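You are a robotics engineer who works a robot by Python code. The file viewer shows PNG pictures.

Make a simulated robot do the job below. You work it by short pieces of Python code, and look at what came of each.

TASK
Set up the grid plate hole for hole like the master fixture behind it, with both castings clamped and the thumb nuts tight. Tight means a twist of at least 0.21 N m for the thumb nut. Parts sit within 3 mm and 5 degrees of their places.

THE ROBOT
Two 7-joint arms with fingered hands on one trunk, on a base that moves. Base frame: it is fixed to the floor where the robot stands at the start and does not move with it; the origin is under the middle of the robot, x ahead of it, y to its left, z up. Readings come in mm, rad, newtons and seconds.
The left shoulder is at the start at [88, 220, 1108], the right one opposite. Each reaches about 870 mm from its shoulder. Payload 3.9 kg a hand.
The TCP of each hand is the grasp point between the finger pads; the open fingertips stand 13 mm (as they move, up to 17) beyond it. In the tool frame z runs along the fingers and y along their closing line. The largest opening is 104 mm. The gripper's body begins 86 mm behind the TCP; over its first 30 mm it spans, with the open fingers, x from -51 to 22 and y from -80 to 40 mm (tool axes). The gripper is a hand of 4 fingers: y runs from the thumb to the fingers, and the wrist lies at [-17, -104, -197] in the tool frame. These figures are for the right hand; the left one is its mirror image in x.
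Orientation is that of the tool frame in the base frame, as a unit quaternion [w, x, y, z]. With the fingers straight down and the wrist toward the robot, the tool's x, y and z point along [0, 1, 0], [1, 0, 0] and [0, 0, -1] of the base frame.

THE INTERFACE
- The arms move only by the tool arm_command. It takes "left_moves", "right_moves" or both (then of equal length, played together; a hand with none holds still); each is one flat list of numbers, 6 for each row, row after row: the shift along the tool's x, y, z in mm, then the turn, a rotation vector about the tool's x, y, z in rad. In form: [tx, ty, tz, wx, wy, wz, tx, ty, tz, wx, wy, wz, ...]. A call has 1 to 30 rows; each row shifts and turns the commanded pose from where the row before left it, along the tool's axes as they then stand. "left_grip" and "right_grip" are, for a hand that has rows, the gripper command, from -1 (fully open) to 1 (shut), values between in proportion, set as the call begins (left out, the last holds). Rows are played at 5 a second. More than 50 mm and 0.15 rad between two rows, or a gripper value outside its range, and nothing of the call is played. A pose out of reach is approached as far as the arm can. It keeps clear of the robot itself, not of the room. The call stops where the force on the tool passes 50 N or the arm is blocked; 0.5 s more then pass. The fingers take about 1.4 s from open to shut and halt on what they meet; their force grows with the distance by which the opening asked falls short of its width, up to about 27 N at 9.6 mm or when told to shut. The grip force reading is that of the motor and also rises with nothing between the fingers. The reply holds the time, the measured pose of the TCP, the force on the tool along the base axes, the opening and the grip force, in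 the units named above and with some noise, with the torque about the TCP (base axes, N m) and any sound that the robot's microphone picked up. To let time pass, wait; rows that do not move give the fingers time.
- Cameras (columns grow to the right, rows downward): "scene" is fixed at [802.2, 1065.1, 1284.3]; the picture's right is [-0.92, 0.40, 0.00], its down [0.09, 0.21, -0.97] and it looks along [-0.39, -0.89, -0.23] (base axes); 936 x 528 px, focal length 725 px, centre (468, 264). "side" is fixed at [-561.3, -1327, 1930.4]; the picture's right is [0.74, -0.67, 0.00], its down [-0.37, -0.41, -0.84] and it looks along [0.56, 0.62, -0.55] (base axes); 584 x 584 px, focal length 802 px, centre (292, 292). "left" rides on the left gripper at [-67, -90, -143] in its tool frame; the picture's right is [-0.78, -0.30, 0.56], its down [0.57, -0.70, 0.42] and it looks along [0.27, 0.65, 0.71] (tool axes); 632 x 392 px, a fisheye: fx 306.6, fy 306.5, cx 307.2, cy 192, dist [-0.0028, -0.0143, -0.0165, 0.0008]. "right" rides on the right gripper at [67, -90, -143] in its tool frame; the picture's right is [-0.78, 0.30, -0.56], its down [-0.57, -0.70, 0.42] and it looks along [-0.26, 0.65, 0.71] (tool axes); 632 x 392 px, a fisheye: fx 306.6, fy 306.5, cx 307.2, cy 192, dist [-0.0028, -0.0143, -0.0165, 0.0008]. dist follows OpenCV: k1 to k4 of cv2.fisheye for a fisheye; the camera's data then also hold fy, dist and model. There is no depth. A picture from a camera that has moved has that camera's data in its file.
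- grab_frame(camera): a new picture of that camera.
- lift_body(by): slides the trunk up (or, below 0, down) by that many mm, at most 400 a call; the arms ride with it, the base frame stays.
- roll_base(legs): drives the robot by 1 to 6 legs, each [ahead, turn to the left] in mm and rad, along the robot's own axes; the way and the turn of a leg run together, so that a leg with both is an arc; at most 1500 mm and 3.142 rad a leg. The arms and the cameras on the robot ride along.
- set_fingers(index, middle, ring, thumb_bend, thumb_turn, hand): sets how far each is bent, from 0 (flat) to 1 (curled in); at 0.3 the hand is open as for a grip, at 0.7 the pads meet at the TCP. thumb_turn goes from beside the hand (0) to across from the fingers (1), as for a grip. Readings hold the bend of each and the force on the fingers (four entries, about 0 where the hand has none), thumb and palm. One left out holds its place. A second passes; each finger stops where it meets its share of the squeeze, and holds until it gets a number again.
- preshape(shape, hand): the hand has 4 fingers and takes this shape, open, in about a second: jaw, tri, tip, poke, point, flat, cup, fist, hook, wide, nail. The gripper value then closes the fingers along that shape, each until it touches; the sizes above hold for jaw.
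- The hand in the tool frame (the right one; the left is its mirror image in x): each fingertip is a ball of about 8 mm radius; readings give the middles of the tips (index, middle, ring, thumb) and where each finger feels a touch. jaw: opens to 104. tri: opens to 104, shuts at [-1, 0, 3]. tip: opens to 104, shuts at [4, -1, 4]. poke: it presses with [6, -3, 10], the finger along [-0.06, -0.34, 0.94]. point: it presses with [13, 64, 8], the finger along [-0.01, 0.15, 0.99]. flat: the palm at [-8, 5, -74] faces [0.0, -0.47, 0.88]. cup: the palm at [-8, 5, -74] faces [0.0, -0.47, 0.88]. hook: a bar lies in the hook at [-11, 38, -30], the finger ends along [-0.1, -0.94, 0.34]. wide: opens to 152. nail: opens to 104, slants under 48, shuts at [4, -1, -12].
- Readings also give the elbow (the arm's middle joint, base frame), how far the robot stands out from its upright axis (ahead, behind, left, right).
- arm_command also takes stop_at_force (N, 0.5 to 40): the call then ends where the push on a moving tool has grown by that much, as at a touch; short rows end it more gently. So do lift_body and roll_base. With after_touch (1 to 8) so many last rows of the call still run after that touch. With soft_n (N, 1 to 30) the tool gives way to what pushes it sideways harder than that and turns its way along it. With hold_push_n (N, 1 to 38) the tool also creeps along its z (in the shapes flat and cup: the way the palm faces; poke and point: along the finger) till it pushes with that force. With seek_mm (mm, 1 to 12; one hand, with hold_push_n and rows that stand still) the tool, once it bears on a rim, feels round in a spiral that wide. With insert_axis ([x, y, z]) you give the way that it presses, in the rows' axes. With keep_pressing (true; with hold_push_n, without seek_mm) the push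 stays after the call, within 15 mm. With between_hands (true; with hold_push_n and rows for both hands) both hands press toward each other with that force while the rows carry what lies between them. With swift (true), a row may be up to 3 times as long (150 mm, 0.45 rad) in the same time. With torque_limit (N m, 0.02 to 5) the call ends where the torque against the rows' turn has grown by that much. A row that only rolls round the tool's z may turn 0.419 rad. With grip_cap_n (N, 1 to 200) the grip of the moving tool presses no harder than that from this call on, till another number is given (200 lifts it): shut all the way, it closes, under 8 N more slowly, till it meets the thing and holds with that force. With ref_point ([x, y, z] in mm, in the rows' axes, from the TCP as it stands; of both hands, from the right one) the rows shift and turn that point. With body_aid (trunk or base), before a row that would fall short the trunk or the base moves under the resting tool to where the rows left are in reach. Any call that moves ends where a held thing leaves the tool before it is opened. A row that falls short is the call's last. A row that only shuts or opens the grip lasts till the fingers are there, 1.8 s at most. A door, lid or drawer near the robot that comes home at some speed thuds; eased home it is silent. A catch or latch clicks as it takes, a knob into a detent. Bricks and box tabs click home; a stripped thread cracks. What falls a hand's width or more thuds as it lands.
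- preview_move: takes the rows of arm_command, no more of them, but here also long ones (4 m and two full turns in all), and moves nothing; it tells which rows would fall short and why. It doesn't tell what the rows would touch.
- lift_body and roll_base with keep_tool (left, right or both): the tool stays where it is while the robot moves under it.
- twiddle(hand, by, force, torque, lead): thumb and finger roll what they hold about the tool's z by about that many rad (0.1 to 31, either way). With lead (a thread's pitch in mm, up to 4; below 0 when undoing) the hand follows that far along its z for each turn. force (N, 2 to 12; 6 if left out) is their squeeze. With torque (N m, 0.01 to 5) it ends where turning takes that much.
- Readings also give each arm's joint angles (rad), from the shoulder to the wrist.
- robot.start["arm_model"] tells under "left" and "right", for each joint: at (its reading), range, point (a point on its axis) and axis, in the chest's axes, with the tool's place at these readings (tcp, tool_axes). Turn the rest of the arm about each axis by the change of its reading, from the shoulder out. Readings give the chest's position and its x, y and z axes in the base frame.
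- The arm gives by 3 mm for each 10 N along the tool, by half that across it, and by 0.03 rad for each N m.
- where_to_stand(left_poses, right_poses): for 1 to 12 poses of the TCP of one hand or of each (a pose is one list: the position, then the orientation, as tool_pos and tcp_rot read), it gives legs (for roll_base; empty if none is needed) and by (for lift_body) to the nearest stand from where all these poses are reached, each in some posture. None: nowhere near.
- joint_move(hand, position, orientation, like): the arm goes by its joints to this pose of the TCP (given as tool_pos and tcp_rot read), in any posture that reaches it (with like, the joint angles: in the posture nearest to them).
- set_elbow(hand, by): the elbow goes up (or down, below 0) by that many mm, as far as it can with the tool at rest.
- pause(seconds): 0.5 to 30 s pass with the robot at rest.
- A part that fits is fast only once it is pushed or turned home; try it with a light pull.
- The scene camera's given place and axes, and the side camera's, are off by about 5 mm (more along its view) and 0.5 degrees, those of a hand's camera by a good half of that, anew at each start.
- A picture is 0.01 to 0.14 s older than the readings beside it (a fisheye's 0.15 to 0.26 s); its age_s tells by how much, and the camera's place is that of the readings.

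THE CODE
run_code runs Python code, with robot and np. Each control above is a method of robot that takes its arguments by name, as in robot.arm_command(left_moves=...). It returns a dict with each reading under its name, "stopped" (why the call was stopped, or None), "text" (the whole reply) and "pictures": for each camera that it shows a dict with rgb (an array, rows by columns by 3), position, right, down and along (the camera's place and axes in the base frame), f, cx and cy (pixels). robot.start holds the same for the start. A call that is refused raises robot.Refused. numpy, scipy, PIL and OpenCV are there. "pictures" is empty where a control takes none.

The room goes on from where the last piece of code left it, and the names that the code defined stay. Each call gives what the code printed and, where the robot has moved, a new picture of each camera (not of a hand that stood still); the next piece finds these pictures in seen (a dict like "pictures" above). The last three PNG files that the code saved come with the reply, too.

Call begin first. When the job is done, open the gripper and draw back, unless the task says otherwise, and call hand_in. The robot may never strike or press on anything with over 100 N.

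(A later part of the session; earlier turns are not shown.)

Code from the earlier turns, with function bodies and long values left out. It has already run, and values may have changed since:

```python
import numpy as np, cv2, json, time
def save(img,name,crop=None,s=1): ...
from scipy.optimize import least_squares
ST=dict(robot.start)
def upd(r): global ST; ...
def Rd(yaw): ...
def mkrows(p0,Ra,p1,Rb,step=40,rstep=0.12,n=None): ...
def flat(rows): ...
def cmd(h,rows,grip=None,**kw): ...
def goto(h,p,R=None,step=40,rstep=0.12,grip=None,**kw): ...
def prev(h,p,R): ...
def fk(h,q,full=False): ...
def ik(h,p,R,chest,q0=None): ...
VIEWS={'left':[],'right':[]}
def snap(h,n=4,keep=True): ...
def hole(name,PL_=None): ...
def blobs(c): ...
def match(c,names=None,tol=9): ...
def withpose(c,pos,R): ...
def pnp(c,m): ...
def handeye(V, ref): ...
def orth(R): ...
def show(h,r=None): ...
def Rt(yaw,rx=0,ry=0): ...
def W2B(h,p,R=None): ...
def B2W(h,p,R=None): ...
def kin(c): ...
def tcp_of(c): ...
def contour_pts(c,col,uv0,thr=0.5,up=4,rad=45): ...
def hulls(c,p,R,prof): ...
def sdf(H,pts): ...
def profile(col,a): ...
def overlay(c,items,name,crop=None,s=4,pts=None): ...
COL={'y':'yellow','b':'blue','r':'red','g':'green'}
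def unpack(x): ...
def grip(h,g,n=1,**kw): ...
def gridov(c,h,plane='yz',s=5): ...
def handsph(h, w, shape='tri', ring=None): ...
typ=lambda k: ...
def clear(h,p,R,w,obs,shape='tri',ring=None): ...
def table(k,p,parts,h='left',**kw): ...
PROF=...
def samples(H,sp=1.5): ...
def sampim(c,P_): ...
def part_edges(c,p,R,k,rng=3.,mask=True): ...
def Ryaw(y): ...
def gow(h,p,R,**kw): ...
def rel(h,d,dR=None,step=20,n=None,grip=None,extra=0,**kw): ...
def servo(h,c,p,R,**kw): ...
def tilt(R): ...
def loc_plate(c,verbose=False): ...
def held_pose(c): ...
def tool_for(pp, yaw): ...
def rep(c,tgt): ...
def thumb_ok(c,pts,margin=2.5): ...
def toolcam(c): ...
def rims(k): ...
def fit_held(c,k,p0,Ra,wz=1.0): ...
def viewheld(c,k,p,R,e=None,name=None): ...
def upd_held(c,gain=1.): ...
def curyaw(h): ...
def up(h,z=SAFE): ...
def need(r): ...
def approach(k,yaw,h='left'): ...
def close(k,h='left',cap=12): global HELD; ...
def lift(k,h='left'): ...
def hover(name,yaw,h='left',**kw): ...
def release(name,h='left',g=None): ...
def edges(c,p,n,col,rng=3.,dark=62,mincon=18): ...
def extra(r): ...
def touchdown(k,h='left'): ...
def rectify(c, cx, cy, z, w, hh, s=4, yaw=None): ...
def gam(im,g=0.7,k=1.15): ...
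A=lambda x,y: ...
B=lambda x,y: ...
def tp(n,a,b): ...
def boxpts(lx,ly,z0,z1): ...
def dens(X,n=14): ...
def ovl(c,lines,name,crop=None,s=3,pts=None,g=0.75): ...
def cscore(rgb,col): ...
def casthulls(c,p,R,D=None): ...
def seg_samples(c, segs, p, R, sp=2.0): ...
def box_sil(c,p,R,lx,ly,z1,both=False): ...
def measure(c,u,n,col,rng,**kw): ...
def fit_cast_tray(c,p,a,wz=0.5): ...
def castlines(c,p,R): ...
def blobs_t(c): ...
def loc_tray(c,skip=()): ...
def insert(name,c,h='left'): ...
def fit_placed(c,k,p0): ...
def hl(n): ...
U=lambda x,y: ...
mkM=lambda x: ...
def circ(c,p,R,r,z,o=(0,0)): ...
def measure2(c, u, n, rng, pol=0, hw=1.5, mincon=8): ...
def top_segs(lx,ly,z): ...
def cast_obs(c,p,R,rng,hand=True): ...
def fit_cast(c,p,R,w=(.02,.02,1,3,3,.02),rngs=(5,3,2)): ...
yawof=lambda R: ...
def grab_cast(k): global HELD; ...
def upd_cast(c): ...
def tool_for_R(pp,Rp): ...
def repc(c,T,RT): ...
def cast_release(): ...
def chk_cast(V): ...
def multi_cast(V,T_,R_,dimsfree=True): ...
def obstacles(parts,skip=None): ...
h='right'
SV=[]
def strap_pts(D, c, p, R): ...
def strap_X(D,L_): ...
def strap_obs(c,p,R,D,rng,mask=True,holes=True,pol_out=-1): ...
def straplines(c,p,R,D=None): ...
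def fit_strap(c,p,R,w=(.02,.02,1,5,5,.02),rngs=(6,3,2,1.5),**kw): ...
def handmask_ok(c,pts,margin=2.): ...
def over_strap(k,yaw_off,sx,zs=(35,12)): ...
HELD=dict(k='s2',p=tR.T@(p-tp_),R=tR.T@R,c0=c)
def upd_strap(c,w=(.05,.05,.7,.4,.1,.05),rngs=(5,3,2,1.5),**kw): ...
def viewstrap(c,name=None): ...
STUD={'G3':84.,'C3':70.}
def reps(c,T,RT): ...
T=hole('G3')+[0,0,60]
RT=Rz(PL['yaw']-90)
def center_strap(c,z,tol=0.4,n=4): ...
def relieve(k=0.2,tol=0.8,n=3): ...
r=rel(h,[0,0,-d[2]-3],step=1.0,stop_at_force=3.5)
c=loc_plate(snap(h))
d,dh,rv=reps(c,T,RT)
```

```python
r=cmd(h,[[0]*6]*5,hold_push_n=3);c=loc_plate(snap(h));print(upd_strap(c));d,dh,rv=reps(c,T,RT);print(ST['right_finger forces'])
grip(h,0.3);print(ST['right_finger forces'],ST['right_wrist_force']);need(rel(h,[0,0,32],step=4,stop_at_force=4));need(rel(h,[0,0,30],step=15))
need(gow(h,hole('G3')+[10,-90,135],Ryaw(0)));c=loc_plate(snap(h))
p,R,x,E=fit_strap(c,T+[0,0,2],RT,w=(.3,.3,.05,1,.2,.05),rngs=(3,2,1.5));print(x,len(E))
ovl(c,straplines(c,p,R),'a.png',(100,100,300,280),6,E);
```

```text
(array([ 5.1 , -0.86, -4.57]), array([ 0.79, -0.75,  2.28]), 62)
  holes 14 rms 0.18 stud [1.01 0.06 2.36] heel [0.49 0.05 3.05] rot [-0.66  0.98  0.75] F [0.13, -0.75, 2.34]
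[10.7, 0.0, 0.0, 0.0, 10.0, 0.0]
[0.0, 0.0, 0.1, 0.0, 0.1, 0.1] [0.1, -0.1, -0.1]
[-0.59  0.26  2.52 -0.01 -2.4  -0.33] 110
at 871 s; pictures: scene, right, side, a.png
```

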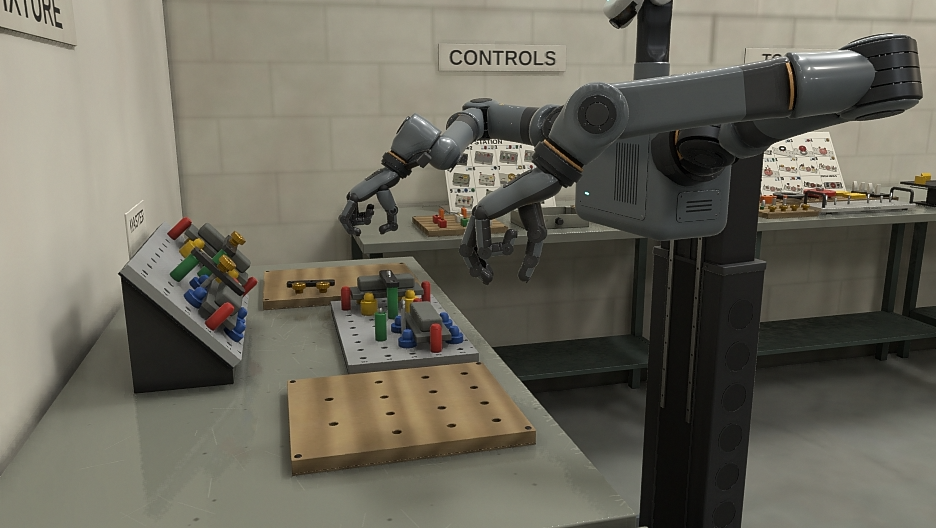

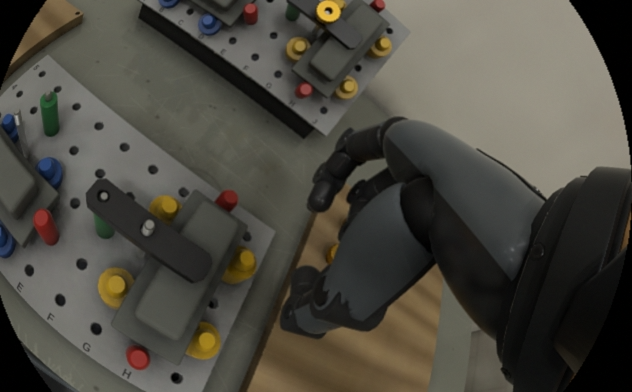

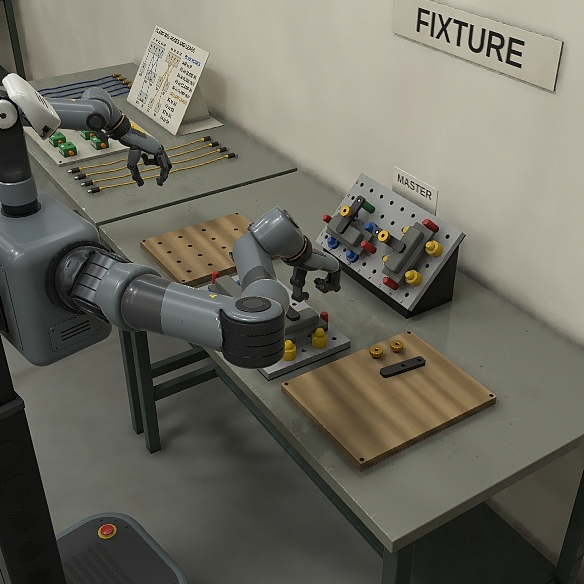

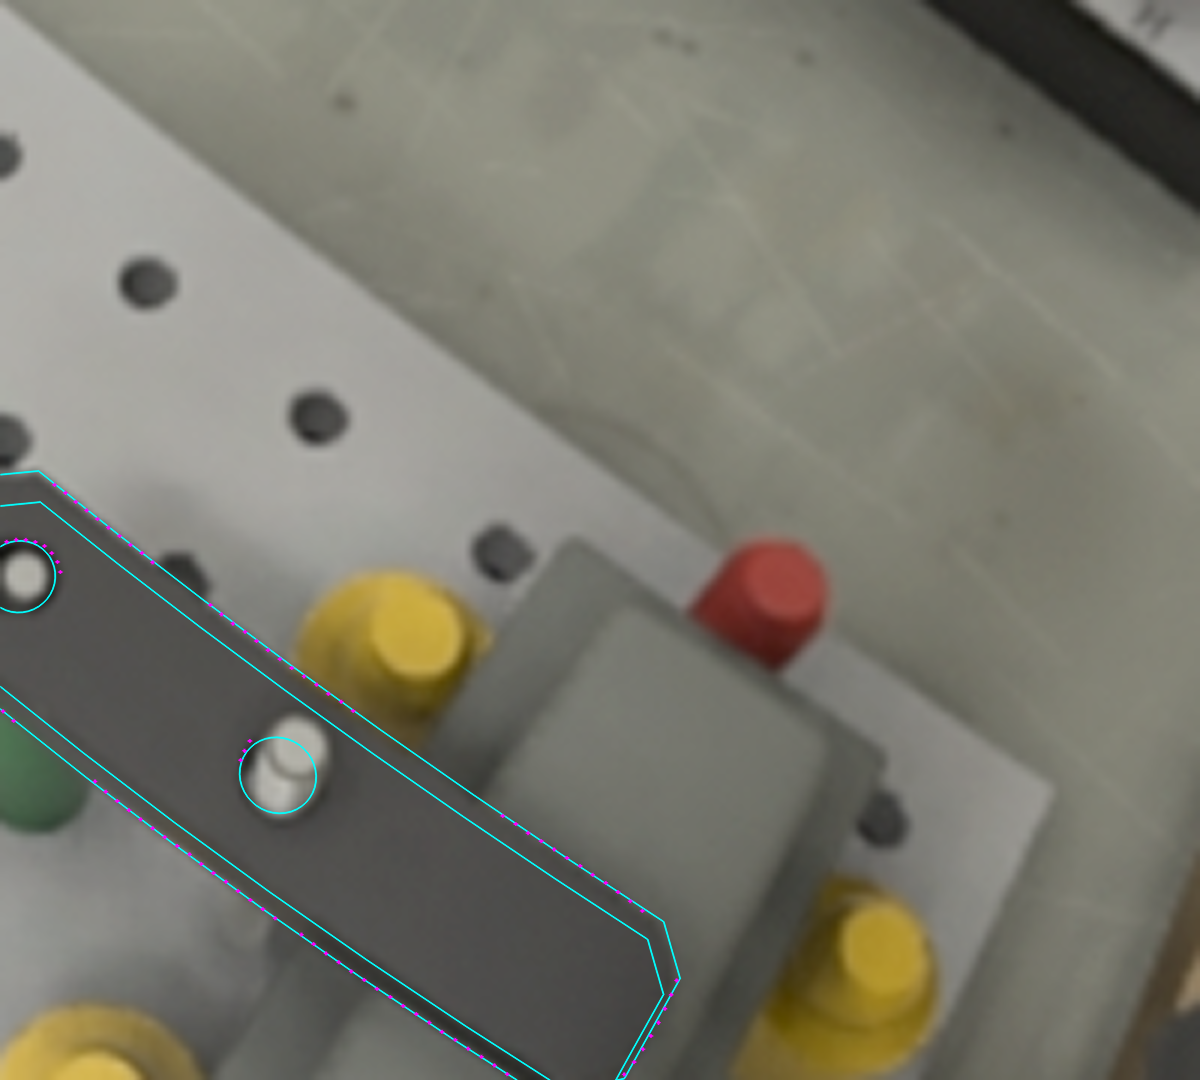

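```python
GV=[c]
COL['n']='yellow';NUT={'n1':np.array([478.5,-439.5,867.6]),'n2':np.array([526.8,-455.2,867.6])}
def nprof(a): return [[(a[1],a[0]),(a[2],a[0])],[(0,a[3]),(a[1],a[3])]]
NV=SV[1:3]+[kin(v) for v in VIEWS['right'] if abs(v['tp'][2]-879)<16 and v['tp'][1]<-590 and v['tp'][0]>490][:2];print(len(NV))
x=np.r_[13.8,9,19,8,np.zeros(4*len(NV))];I3=np.eye(3)
for rng in(6,3,2):
    O=[]
    for i,cc_ in enumerate(NV):
        for j,k in enumerate(NUT):
            p=NUT[k]+np.r_[x[4+4*i+2*j:6+4*i+2*j],0];s_,n_=samples(hulls(cc_,p,I3,nprof(x)));O.append((i,j,k,edges(cc_,s_,n_,'yellow',rng,dark=0)))
    f=lambda x:np.concatenate([sdf(hulls(NV[i],NUT[k]+np.r_[x[4+4*i+2*j:6+4*i+2*j],0],I3,nprof(x)),e)-0.3 for i,j,k,e in O]+[x[4:]*.7])
    x=least_squares(f,x,loss='soft_l1',f_scale=.4).x
print(x[:4],x[4:].reshape(-1,4))
cc_=NV[-1];i=len(NV)-1
ovl(cc_,[np.vstack([q,q[:1]]) for j,k in enumerate(NUT) for q in hulls(cc_,NUT[k]+np.r_[x[4+4*i+2*j:6+4*i+2*j],0],I3,nprof(x))],'a.png',(125,5,265,85),9,np.vstack([o[3] for o in O if o[0]==i]))
ND=x[:4].copy()
```

```text
4
[13.47 10.78 19.24  8.02] [[-0.19 -1.41 -0.55 -1.79]
 [ 0.24 -0.49 -0.14 -0.4 ]
 [ 0.68 -0.56  0.46 -1.11]
 [ 0.89  0.11  1.04 -0.5 ]]
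at 871 s; pictures: a.png
```

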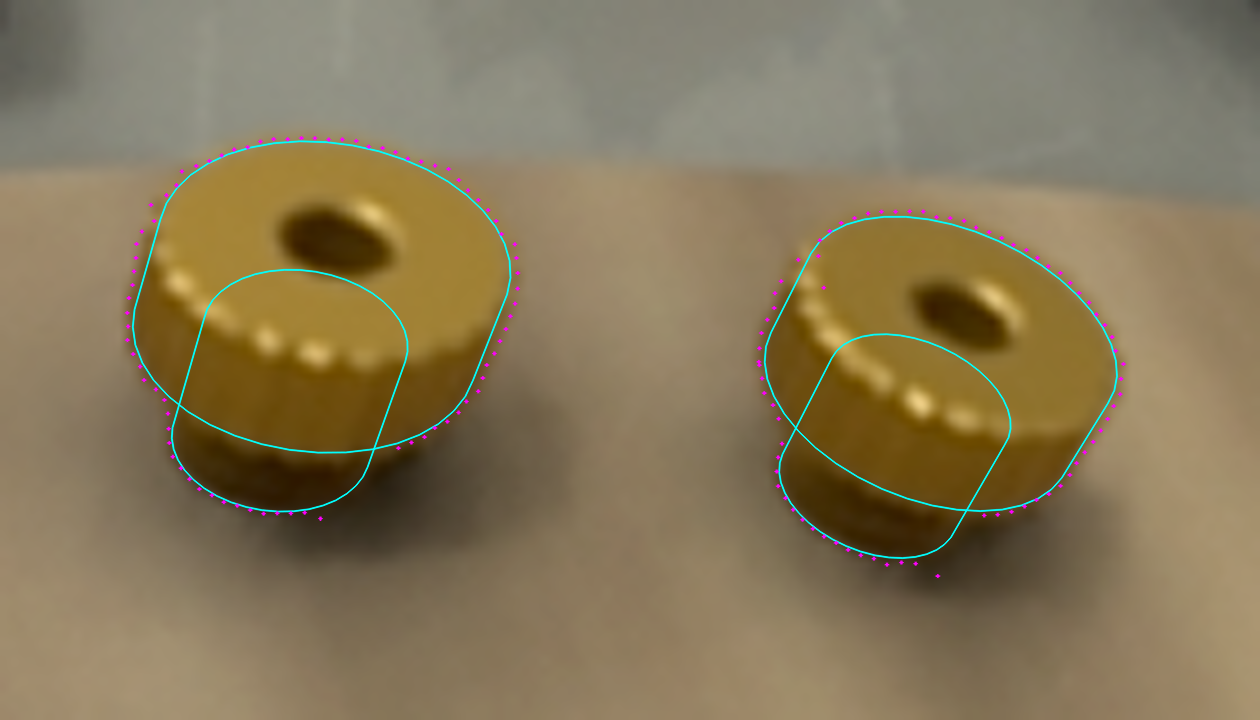

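```python
PROF['n']=[[(10,13.5),(19.7,13.5)],[(0,8.),(10,8.)]]
def fit_nut(c,p,k):
    x=np.zeros(3);I3=np.eye(3)
    for rng in(6,3,2):
        s_,n_=samples(hulls(c,p+x,I3,PROF['n']),1.);ok=handmask_ok(c,s_,1);e=edges(c,s_[ok],n_[ok],'yellow',rng,dark=0)
        x=least_squares(lambda x:np.r_[(sdf(hulls(c,p+x,I3,PROF['n']),e)-0.4)*.3,x*[.02,.02,2]],x,loss='soft_l1',f_scale=.15).x
    return p+x,e
def over_nut(k,yaw,shape='tri',ctr=(-0.5,-1)):
    upd(robot.preshape(shape=shape,hand=h));Rg=Rd(yaw);o=Rg@[ctr[0],ctr[1],0];p=NUT[k]
    up(h,1000);need(gow(h,np.r_[p[:2],1000],Rg,grip=0.22));need(gow(h,p-o+[0,0,62],Rg,step=20))
    for z in(38,17.5,17.5):
        c=kin(snap(h));p,e=fit_nut(c,np.r_[p[:2],867.6],k);tp_,tR=tcp_of(c);print(p,'in tool',tR.T@(p-tp_),len(e))
        need(servo(h,c,p-o+[0,0,z],Rg,step=5,stop_at_force=3))
    NUT[k]=p
    return c,p,e
c,p,e=over_nut('n2',40);show(h)
ovl(c,[np.vstack([q,q[:1]]) for q in hulls(c,p,np.eye(3),PROF['n'])],'a.png',(200,150,400,330),5,e);
```

```text
[ 528.06 -456.8   867.54] in tool [-3.35 -2.61 61.69] 81
[ 528.49 -457.31  867.48] in tool [ 0.36  0.46 37.95] 98
[ 527.59 -455.81  867.5 ] in tool [-0.14 -1.74 17.72] 101
right t 880.7 p [ 529.4 -456.2  887.8] yaw 40.46 z [-0.002, 0.001] F [0.4, -0.7, 0.2] M [0.01, 0.02, 0.0] gap 41.0 gf 0.0 J [ 0.75  1.21 -0.79  1.37  1.73 -0.91 -0.59] elb [112.0, -540.0, 1145.0]
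at 881 s; pictures: scene, right, side, a.png
```

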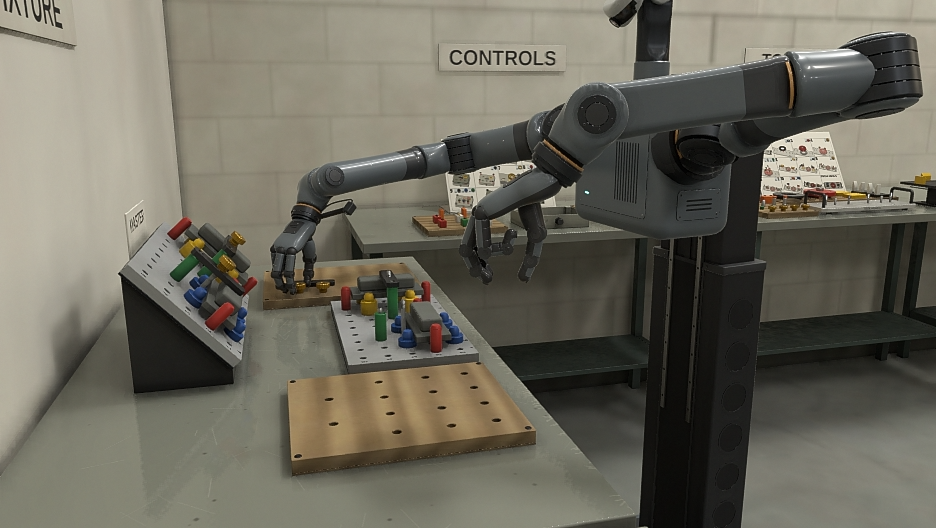

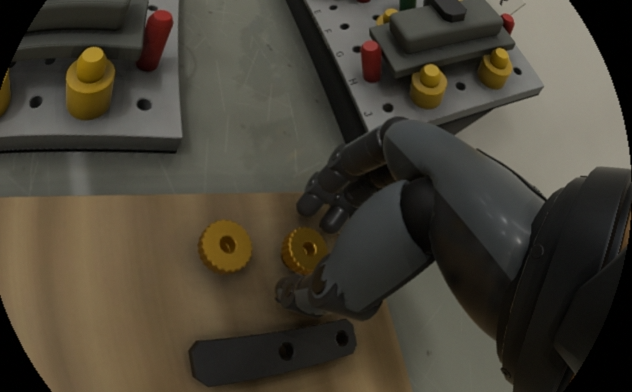

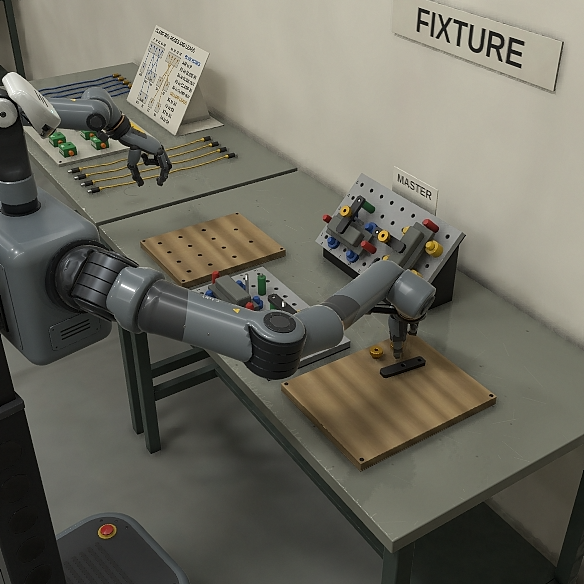

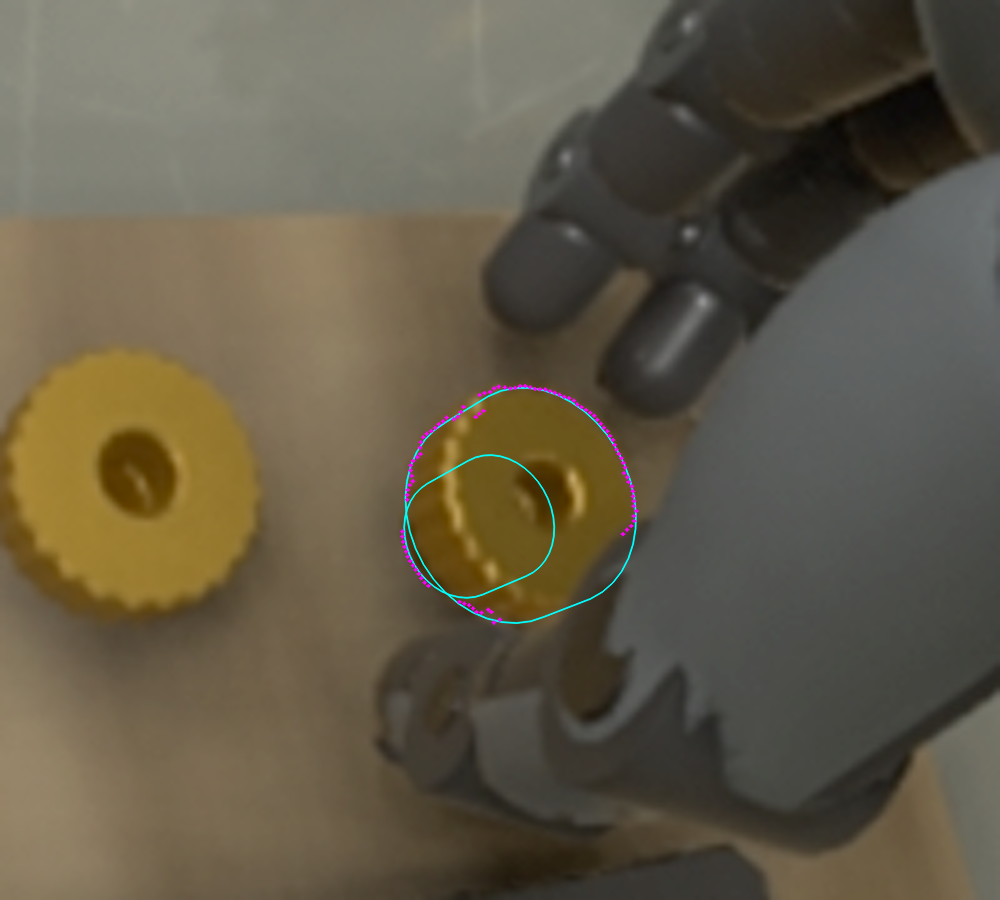

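```python
def close_nut(k,cap=8):
    global HELD
    r=grip(h,1,n=3,grip_cap_n=cap);print(r.get('right_touch'));c=kin(snap(h));p,e=fit_nut(c,np.r_[NUT[k][:2],867.6],k);tp_,tR=tcp_of(c)
    HELD=dict(k=k,p=tR.T@(p-tp_),R=tR.T.copy(),c0=c);HELD['p0'],HELD['R0']=HELD['p'].copy(),HELD['R'].copy();HELD['ref']=fit_held(c,k,HELD['p'],HELD['R'])[:2]
    print('closed',HELD['p'],HELD['ref'][0],ST['right_mean force'],ST['right_finger forces'],ST['right_fingertips'])
def viewheld(c,k,p,R,e=None,name=None):
    cc=toolcam(c);return ovl(cc,[np.vstack([q,q[:1]]) for q in hulls(cc,p,R,PROF[typ(k)])]+([circ(cc,p,R,4.3,19.7)] if k[0]=='n' else []),name,(250,190,370,300),6,e)
close_nut('n2');need(rel(h,[0,0,12],step=3,stop_at_force=5));need(rel(h,[0,0,30],step=10));c=snap(h);print(upd_held(c),ST['right_mean force'],ST['right_finger forces'])
save(np.hstack([viewheld(HELD['c0'],'n2',HELD['p0'],HELD['R0']),viewheld(c,'n2',*HELD['fit'],HELD['e'])]),'a.png')
```

```text
[[5.8, 12.7, 3.9], [-6.6, 10.7, 3.8], None, [1.3, -14.3, 2.7]]
closed [-0.4   0.93 18.24] [-0.34  0.78 18.39] [0.05, -0.23, -0.16] [4.1, 2.3, 0.0, 0.0, 6.3, 0.0] [[7.7, 18.4, 5.2], [-11.3, 16.1, 4.6], [-30.2, -5.5, -63.7], [0.3, -20.0, 2.8]]
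(array([-0.84,  0.18,  0.64]), array([ 0.61, -3.26, -0.18])) [0.2, 0.21, -0.22] [5.1, 2.6, 0.0, 0.0, 7.6, 0.0]
at 886 s; pictures: scene, right, side, a.png
```

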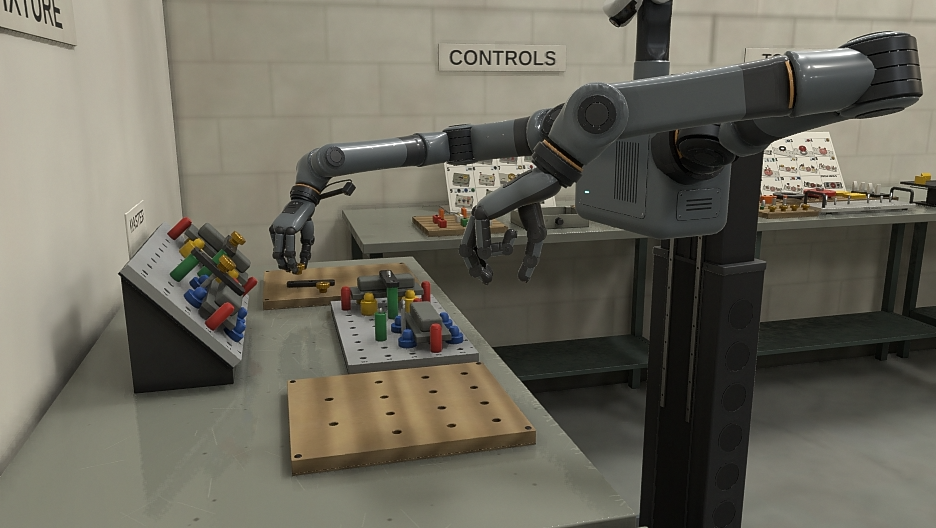

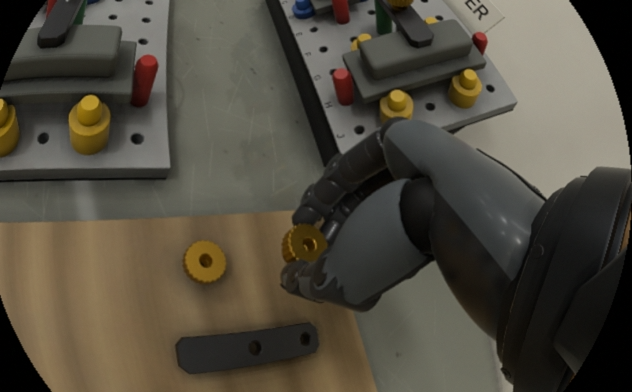

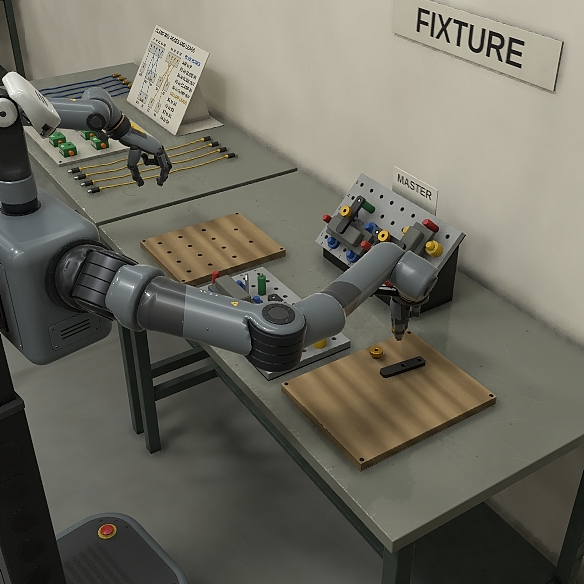

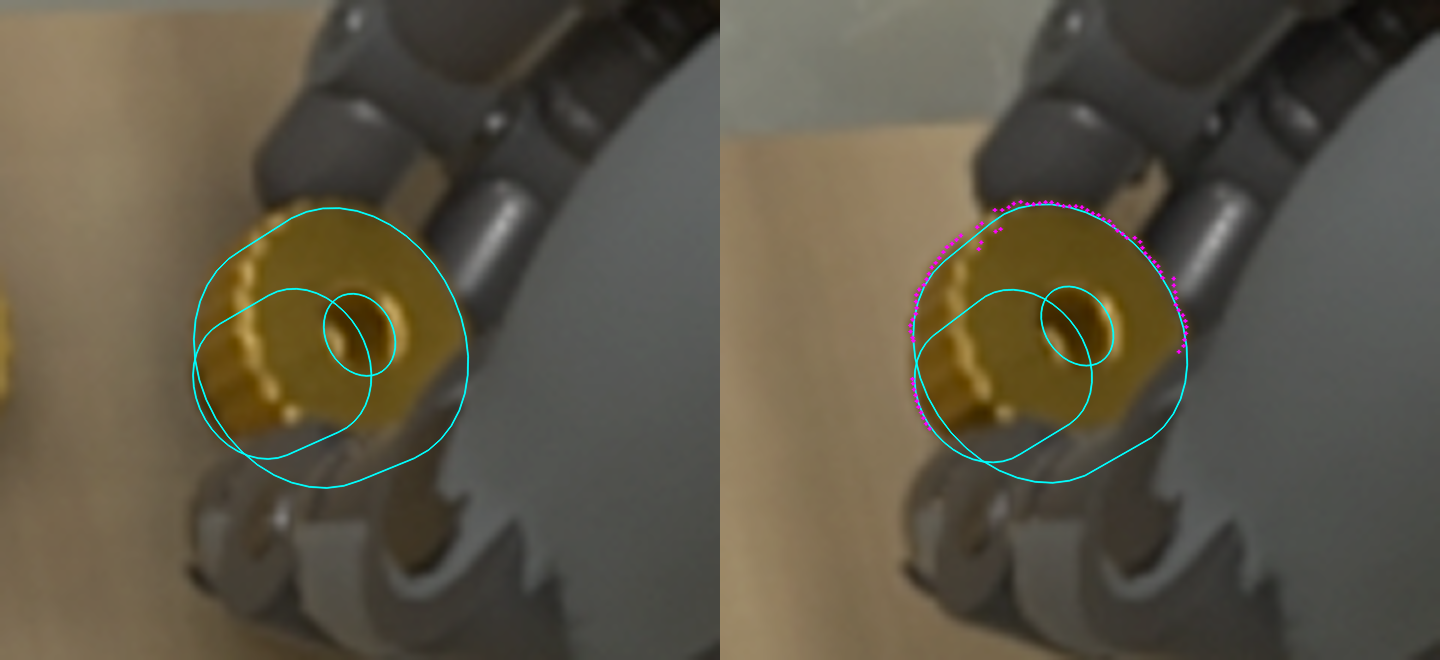

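```python
def upd_nut(c):
    cc=toolcam(c);R=HELD['R0']
    def fit(cimg):
        x=np.zeros(3);cc=toolcam(cimg)
        for rng in(3,2):
            s_,n_=samples(hulls(cc,HELD['p0']+x,R,PROF['n']),1.);ok=thumb_ok(cimg,s_);e=edges(cc,s_[ok],n_[ok],'yellow',rng,dark=0,mincon=14)
            x=least_squares(lambda x:np.r_[(sdf(hulls(cc,HELD['p0']+x,R,PROF['n']),e)-0.5)*.3,x*[.02,.02,2]],x,loss='soft_l1',f_scale=.15).x
        return x,e
    x,e=fit(c);HELD['p']=HELD['p0']+x;HELD['R']=R;HELD['e']=e;return x
def repn(c,T):
    p,R=held_pose(c);print('  holes',len(c['m']),'rms %.2f'%c['err'],'base',p-T,'tilt',tilt(R),'F',ST[h+'_mean force'],'M',ST[h+'_moment']);return p-T
def nut_to(name,yaw):
    T=hole(name)+[0,0,STUD[name]];up(h,1010);need(gow(h,*tool_for(T+[0,0,35+84-STUD[name]],yaw),step=20,rstep=.08));c=loc_plate(snap(h));print(upd_nut(c));repn(c,T)
    need(servo(h,c,*tool_for(T+[0,0,10],yaw),step=6,stop_at_force=2.5));c=loc_plate(snap(h));print(upd_nut(c));repn(c,T)
    need(servo(h,c,*tool_for(T+[0,0,4],yaw),step=3,stop_at_force=2.5));c=loc_plate(snap(h));upd_nut(c);d=repn(c,T)
    for i in range(4):
        if np.hypot(*d[:2])<0.35:break
        rel(h,[-d[0]*.8,-d[1]*.8,0]);c=loc_plate(snap(h));upd_nut(c);d=repn(c,T)
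    return c,T,d
c,T,d=nut_to('G3',60);show(h)
ovl(c,[np.vstack([q,q[:1]]) for q in hulls(c,*held_pose(c),PROF['n'])]+[circ(c,T,np.eye(3),4,0),circ(c,*held_pose(c),4.3,19.7)],'a.png',(200,160,400,330),6,HELD['e']);
```

```text
[0.04 0.05 0.04]
  holes 13 rms 0.21 base [-2.51  0.96 35.59] tilt [ 2.15 -2.14] F [-0.03, -0.06, -0.51] M [-0.01, -0.03, -0.04]
[0.32 0.08 0.03]
  holes 12 rms 0.22 base [ 0.72 -0.29  9.66] tilt [ 0.06 -0.05] F [0.08, 0.17, -0.83] M [0.03, -0.01, -0.01]
  holes 11 rms 0.18 base [-0.26  0.17  4.33] tilt [ 0.04 -0.12] F [0.16, 0.1, -0.36] M [0.01, 0.0, -0.08]
right t 893.5 p [ 393.2 -241.9  977.4] yaw 51.36 z [-0.006, 0.002] F [-0.1, -0.6, 0.2] M [0.01, 0.0, -0.08] gap 18.0 gf 8.5 J [ 0.76  1.46 -0.83  2.25  1.45 -0.85  0.09] elb [75.0, -563.0, 1199.0]
at 894 s; pictures: scene, right, side, a.png
```

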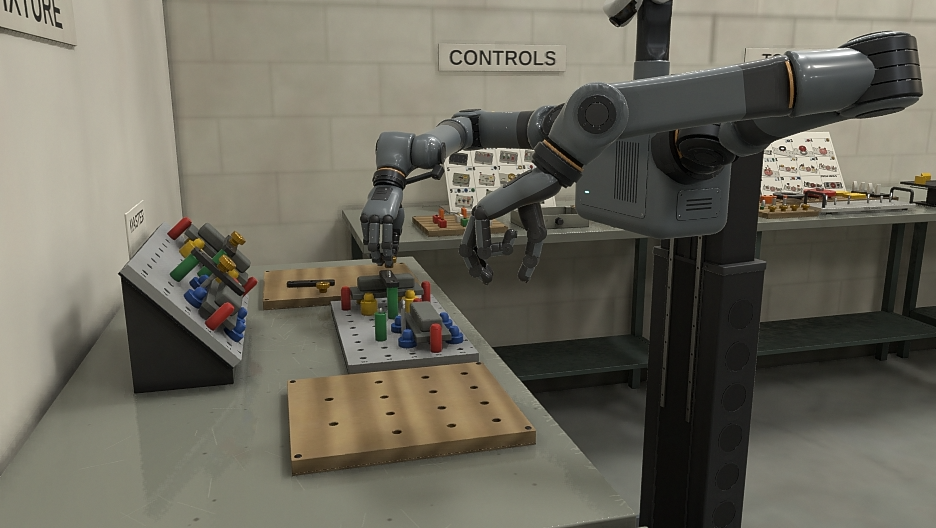

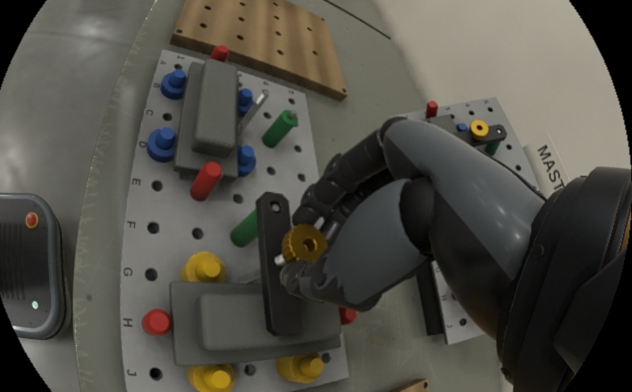

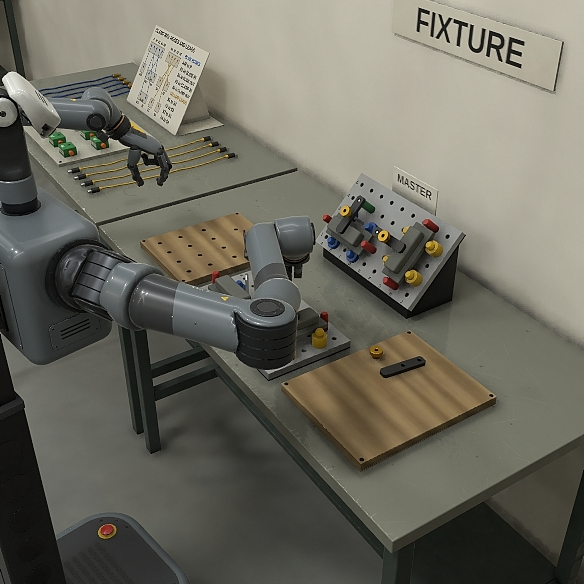

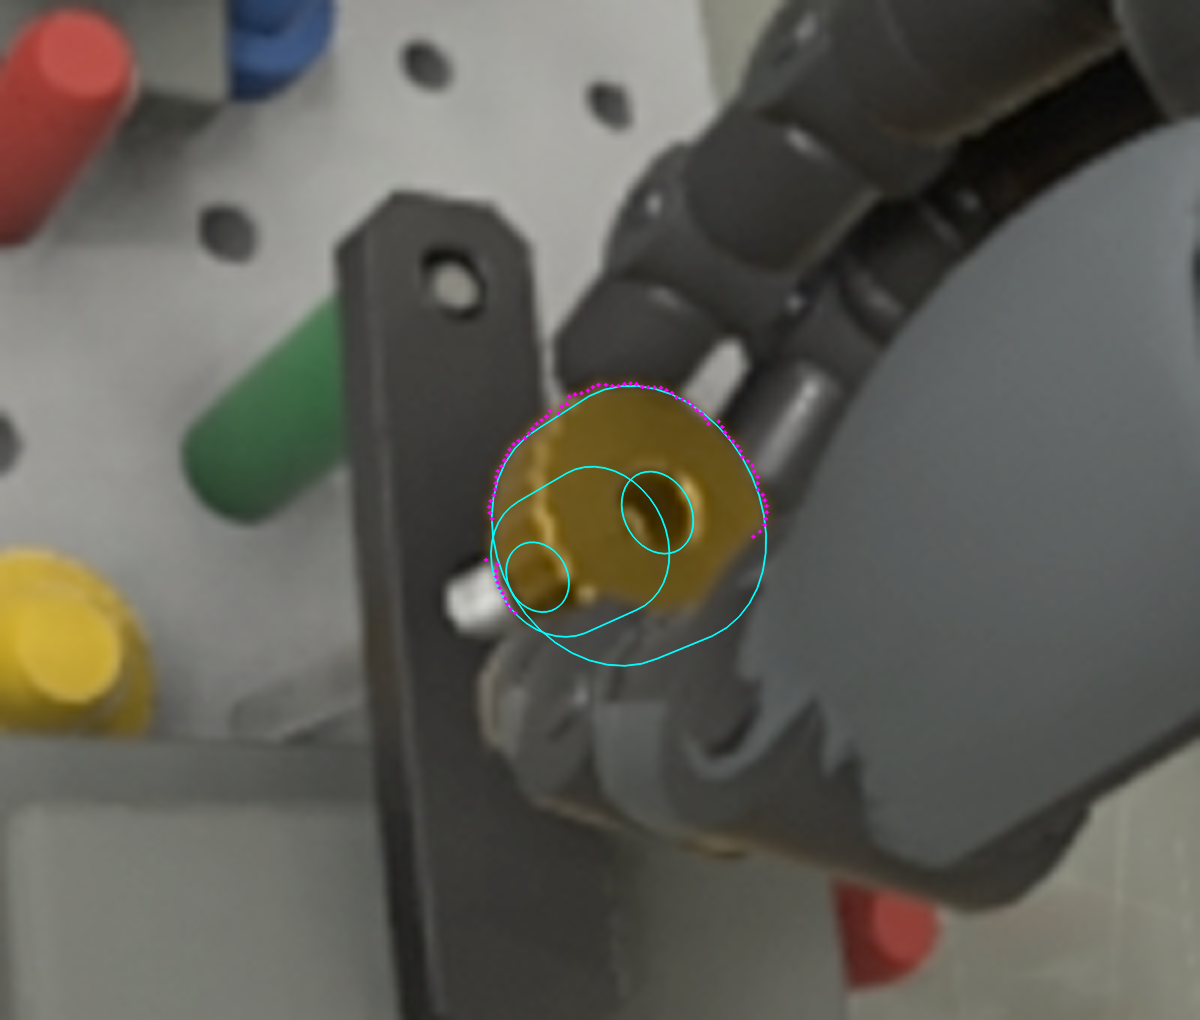

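```python
r=rel(h,[0,0,-14],step=0.7,stop_at_force=2.5);print(extra(r));c=loc_plate(snap(h));print(upd_nut(c));d=repn(c,T)
r=cmd(h,[[0]*6]*5,hold_push_n=3);print(extra(r));c=loc_plate(snap(h));print(upd_nut(c));d=repn(c,T);print(ST['right_finger forces'])
ovl(c,[np.vstack([q,q[:1]]) for q in hulls(c,*held_pose(c),PROF['n'])]+[circ(c,T,np.eye(3),4,0),circ(c,*held_pose(c),4.3,19.7)],'a.png',(230,180,380,310),7,HELD['e']);
```

```text
STOPPED: stopped in row 19 (right hand): the force on the tool changed by as much as was asked; the commanded pose now lies on the row's line, as far along as the tool got
["stopped in row 19 (right hand): the force on the tool changed by as much as was asked; the commanded pose now lies on the row's line, as far along as the tool got"]
[-0.15  0.05  0.04]
  holes 11 rms 0.14 base [ 1.18 -0.1  -8.01] tilt [ 0.09 -0.22] F [1.9, -0.83, -1.33] M [0.0, -0.04, -0.04]
[]
[ 0.04 -0.05  0.04]
  holes 12 rms 0.21 base [ 1.22  0.21 -8.  ] tilt [-0.13 -0.13] F [2.34, -0.53, 1.94] M [0.04, -0.04, 0.02]
[5.8, 3.5, 0.0, 0.1, 7.3, 0.0]
at 900 s; pictures: scene, right, side, a.png
```

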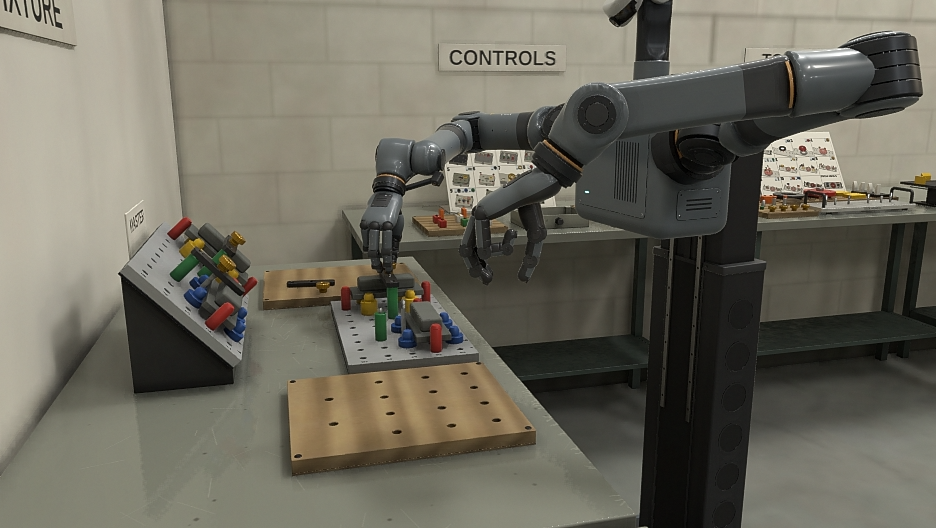

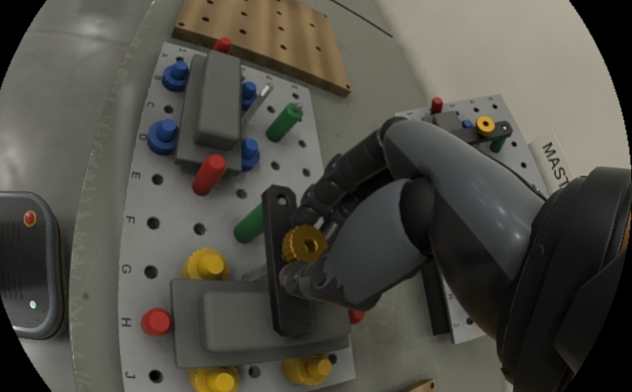

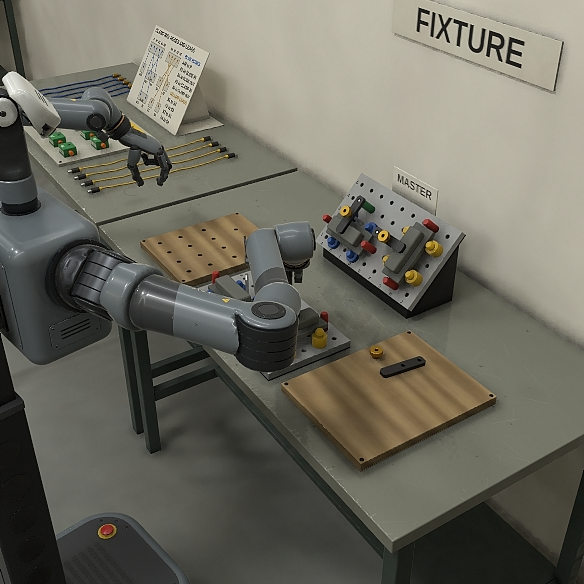

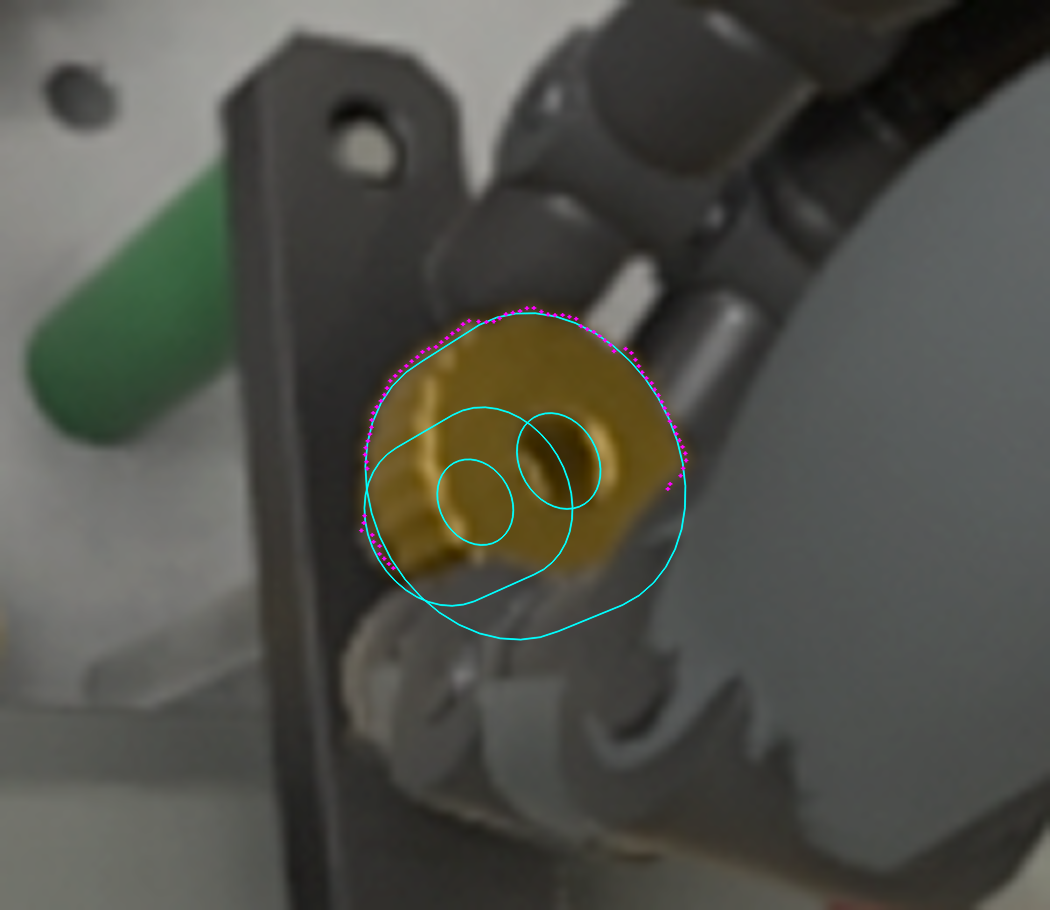

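```python
relieve(k=0.25);r=cmd(h,[[0]*6]*5,hold_push_n=3);c=loc_plate(snap(h));upd_nut(c);d=repn(c,T)
ref=[float(HELD['p'][0])+0.7,float(HELD['p'][1])-0.7,0.]
r=cmd(h,[[0,0,0,0,0,0.1]]*14,hold_push_n=3,ref_point=ref,torque_limit=0.2,soft_n=2);print(extra(r));show(h)
c=loc_plate(snap(h));print(upd_nut(c));d=repn(c,T);print(ST['right_finger forces'])
```

```text
F [ 2.71 -0.21  2.14]
   F [ 2.05 -1.3   2.23]
   F [ 0.73 -0.96  1.26]
  holes 12 rms 0.18 base [ 1.66  0.4  -8.58] tilt [-0.04 -0.11] F [-0.01, 0.02, 2.07] M [0.05, 0.0, 0.0]
[]
right t 908.4 p [ 393.4 -242.4  962.8] yaw -28.82 z [-0.002, 0.003] F [-0.7, -0.5, 2.1] M [-0.03, 0.0, 0.05] gap 17.0 gf 7.7 J [ 0.75  1.06 -0.94  2.32  0.58 -1.77  1.72] elb [132.0, -514.0, 1109.0]
[-0.3   0.15  0.03]
  holes 17 rms 0.19 base [ 0.82 -1.67 -8.79] tilt [ 0.16 -0.1 ] F [-0.31, 0.37, 2.74] M [-0.01, 0.0, 0.06]
[6.1, 2.8, 0.0, 0.0, 7.8, 0.0]
at 909 s; pictures: scene, right, side
```

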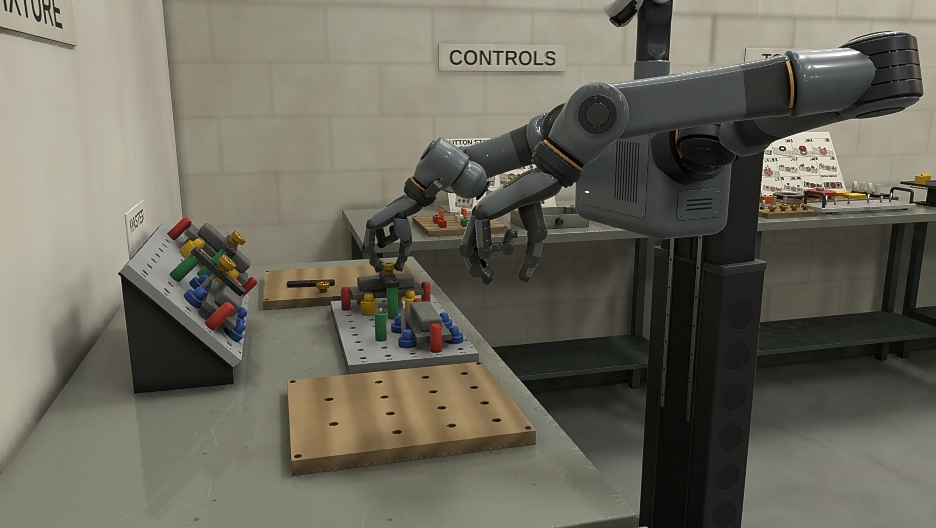

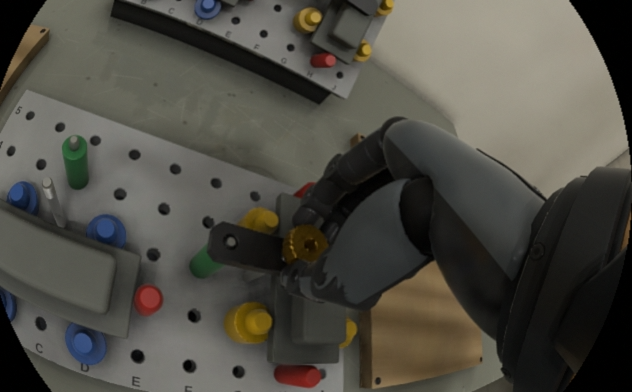

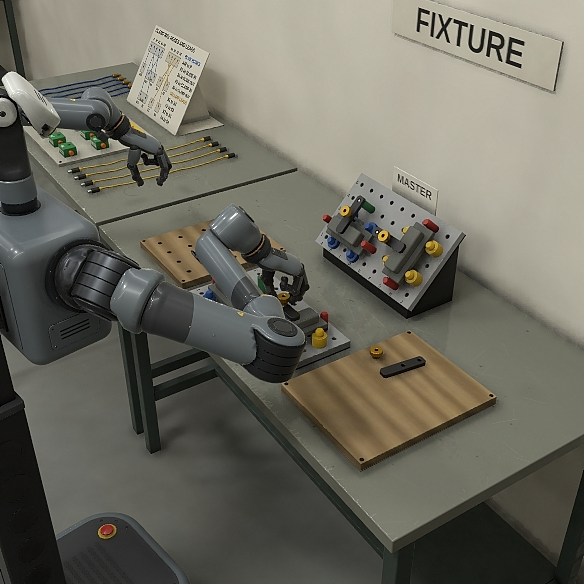

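```python
grip(h,0.22);need(rel(h,[0,0,45],step=8,stop_at_force=4));r=upd(robot.preshape(shape='tip',hand=h));r=grip(h,0.26,grip_cap_n=200);print(r['right_fingertips'],r['right_finger_gap'])
def nut_z(c,name,z0):
    x=np.array([z0,0.4]);I3=np.eye(3);P_=hole(name);ez=np.array([0,0,1.])
    for rng in(6,3,2):
        s_,n_=samples(hulls(c,P_+ez*x[0],I3,PROF['n'][:1]),1.);ok=handmask_ok(c,s_,1);e=edges(c,s_[ok],n_[ok],'yellow',rng,dark=0)
        x=least_squares(lambda x:np.r_[(sdf(hulls(c,P_+ez*x[0],I3,PROF['n'][:1]),e)-x[1])*.3,(x[1]-.4)],x,loss='soft_l1',f_scale=.15).x
    return round(float(x[0]),2),len(e)
def tip_on(name,yaw,z0,ctr=(4.3,-1.3)):
    Rg=Ryaw(yaw);P_=hole(name)-Rg@[ctr[0],ctr[1],0]
    need(gow(h,P_+[0,0,z0+16+35],Rg,step=10,rstep=.1));c=loc_plate(snap(h));z,n=nut_z(c,name,z0);print('nut bottom',z,n)
    for dz in(20,0,0):
        need(servo(h,c,P_+[0,0,z+16+dz],Rg,step=4,stop_at_force=3));c=loc_plate(snap(h));tp_,tR=tcp_of(c);print(tR.T@(hole(name)+[0,0,z]-tp_),nut_z(c,name,z))
    return c,z
c,z=tip_on('G3',20,77.6);show(h)
```

```text
[[8.7, 26.3, 3.8], [-11.1, -4.1, -46.0], [-30.3, -6.9, -54.4], [0.3, -27.8, 1.7]] 39.8
nut bottom 77.6 102
[ 5.88 -1.45 37.01] (77.61, 112)
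[ 3.09 -0.69 14.72] (77.24, 137)
[ 4.33 -1.23 15.75] (77.17, 139)
right t 922.4 p [ 396.7 -246.   963.3] yaw 11.12 z [0.004, 0.002] F [-0.6, -1.1, -1.0] M [-0.02, 0.0, 0.02] gap 39.9 gf 0.1 J [ 0.58  1.3  -0.77  2.37  0.74 -1.19  1.04] elb [76.0, -555.0, 1143.0]
at 922 s; pictures: scene, right, side
```

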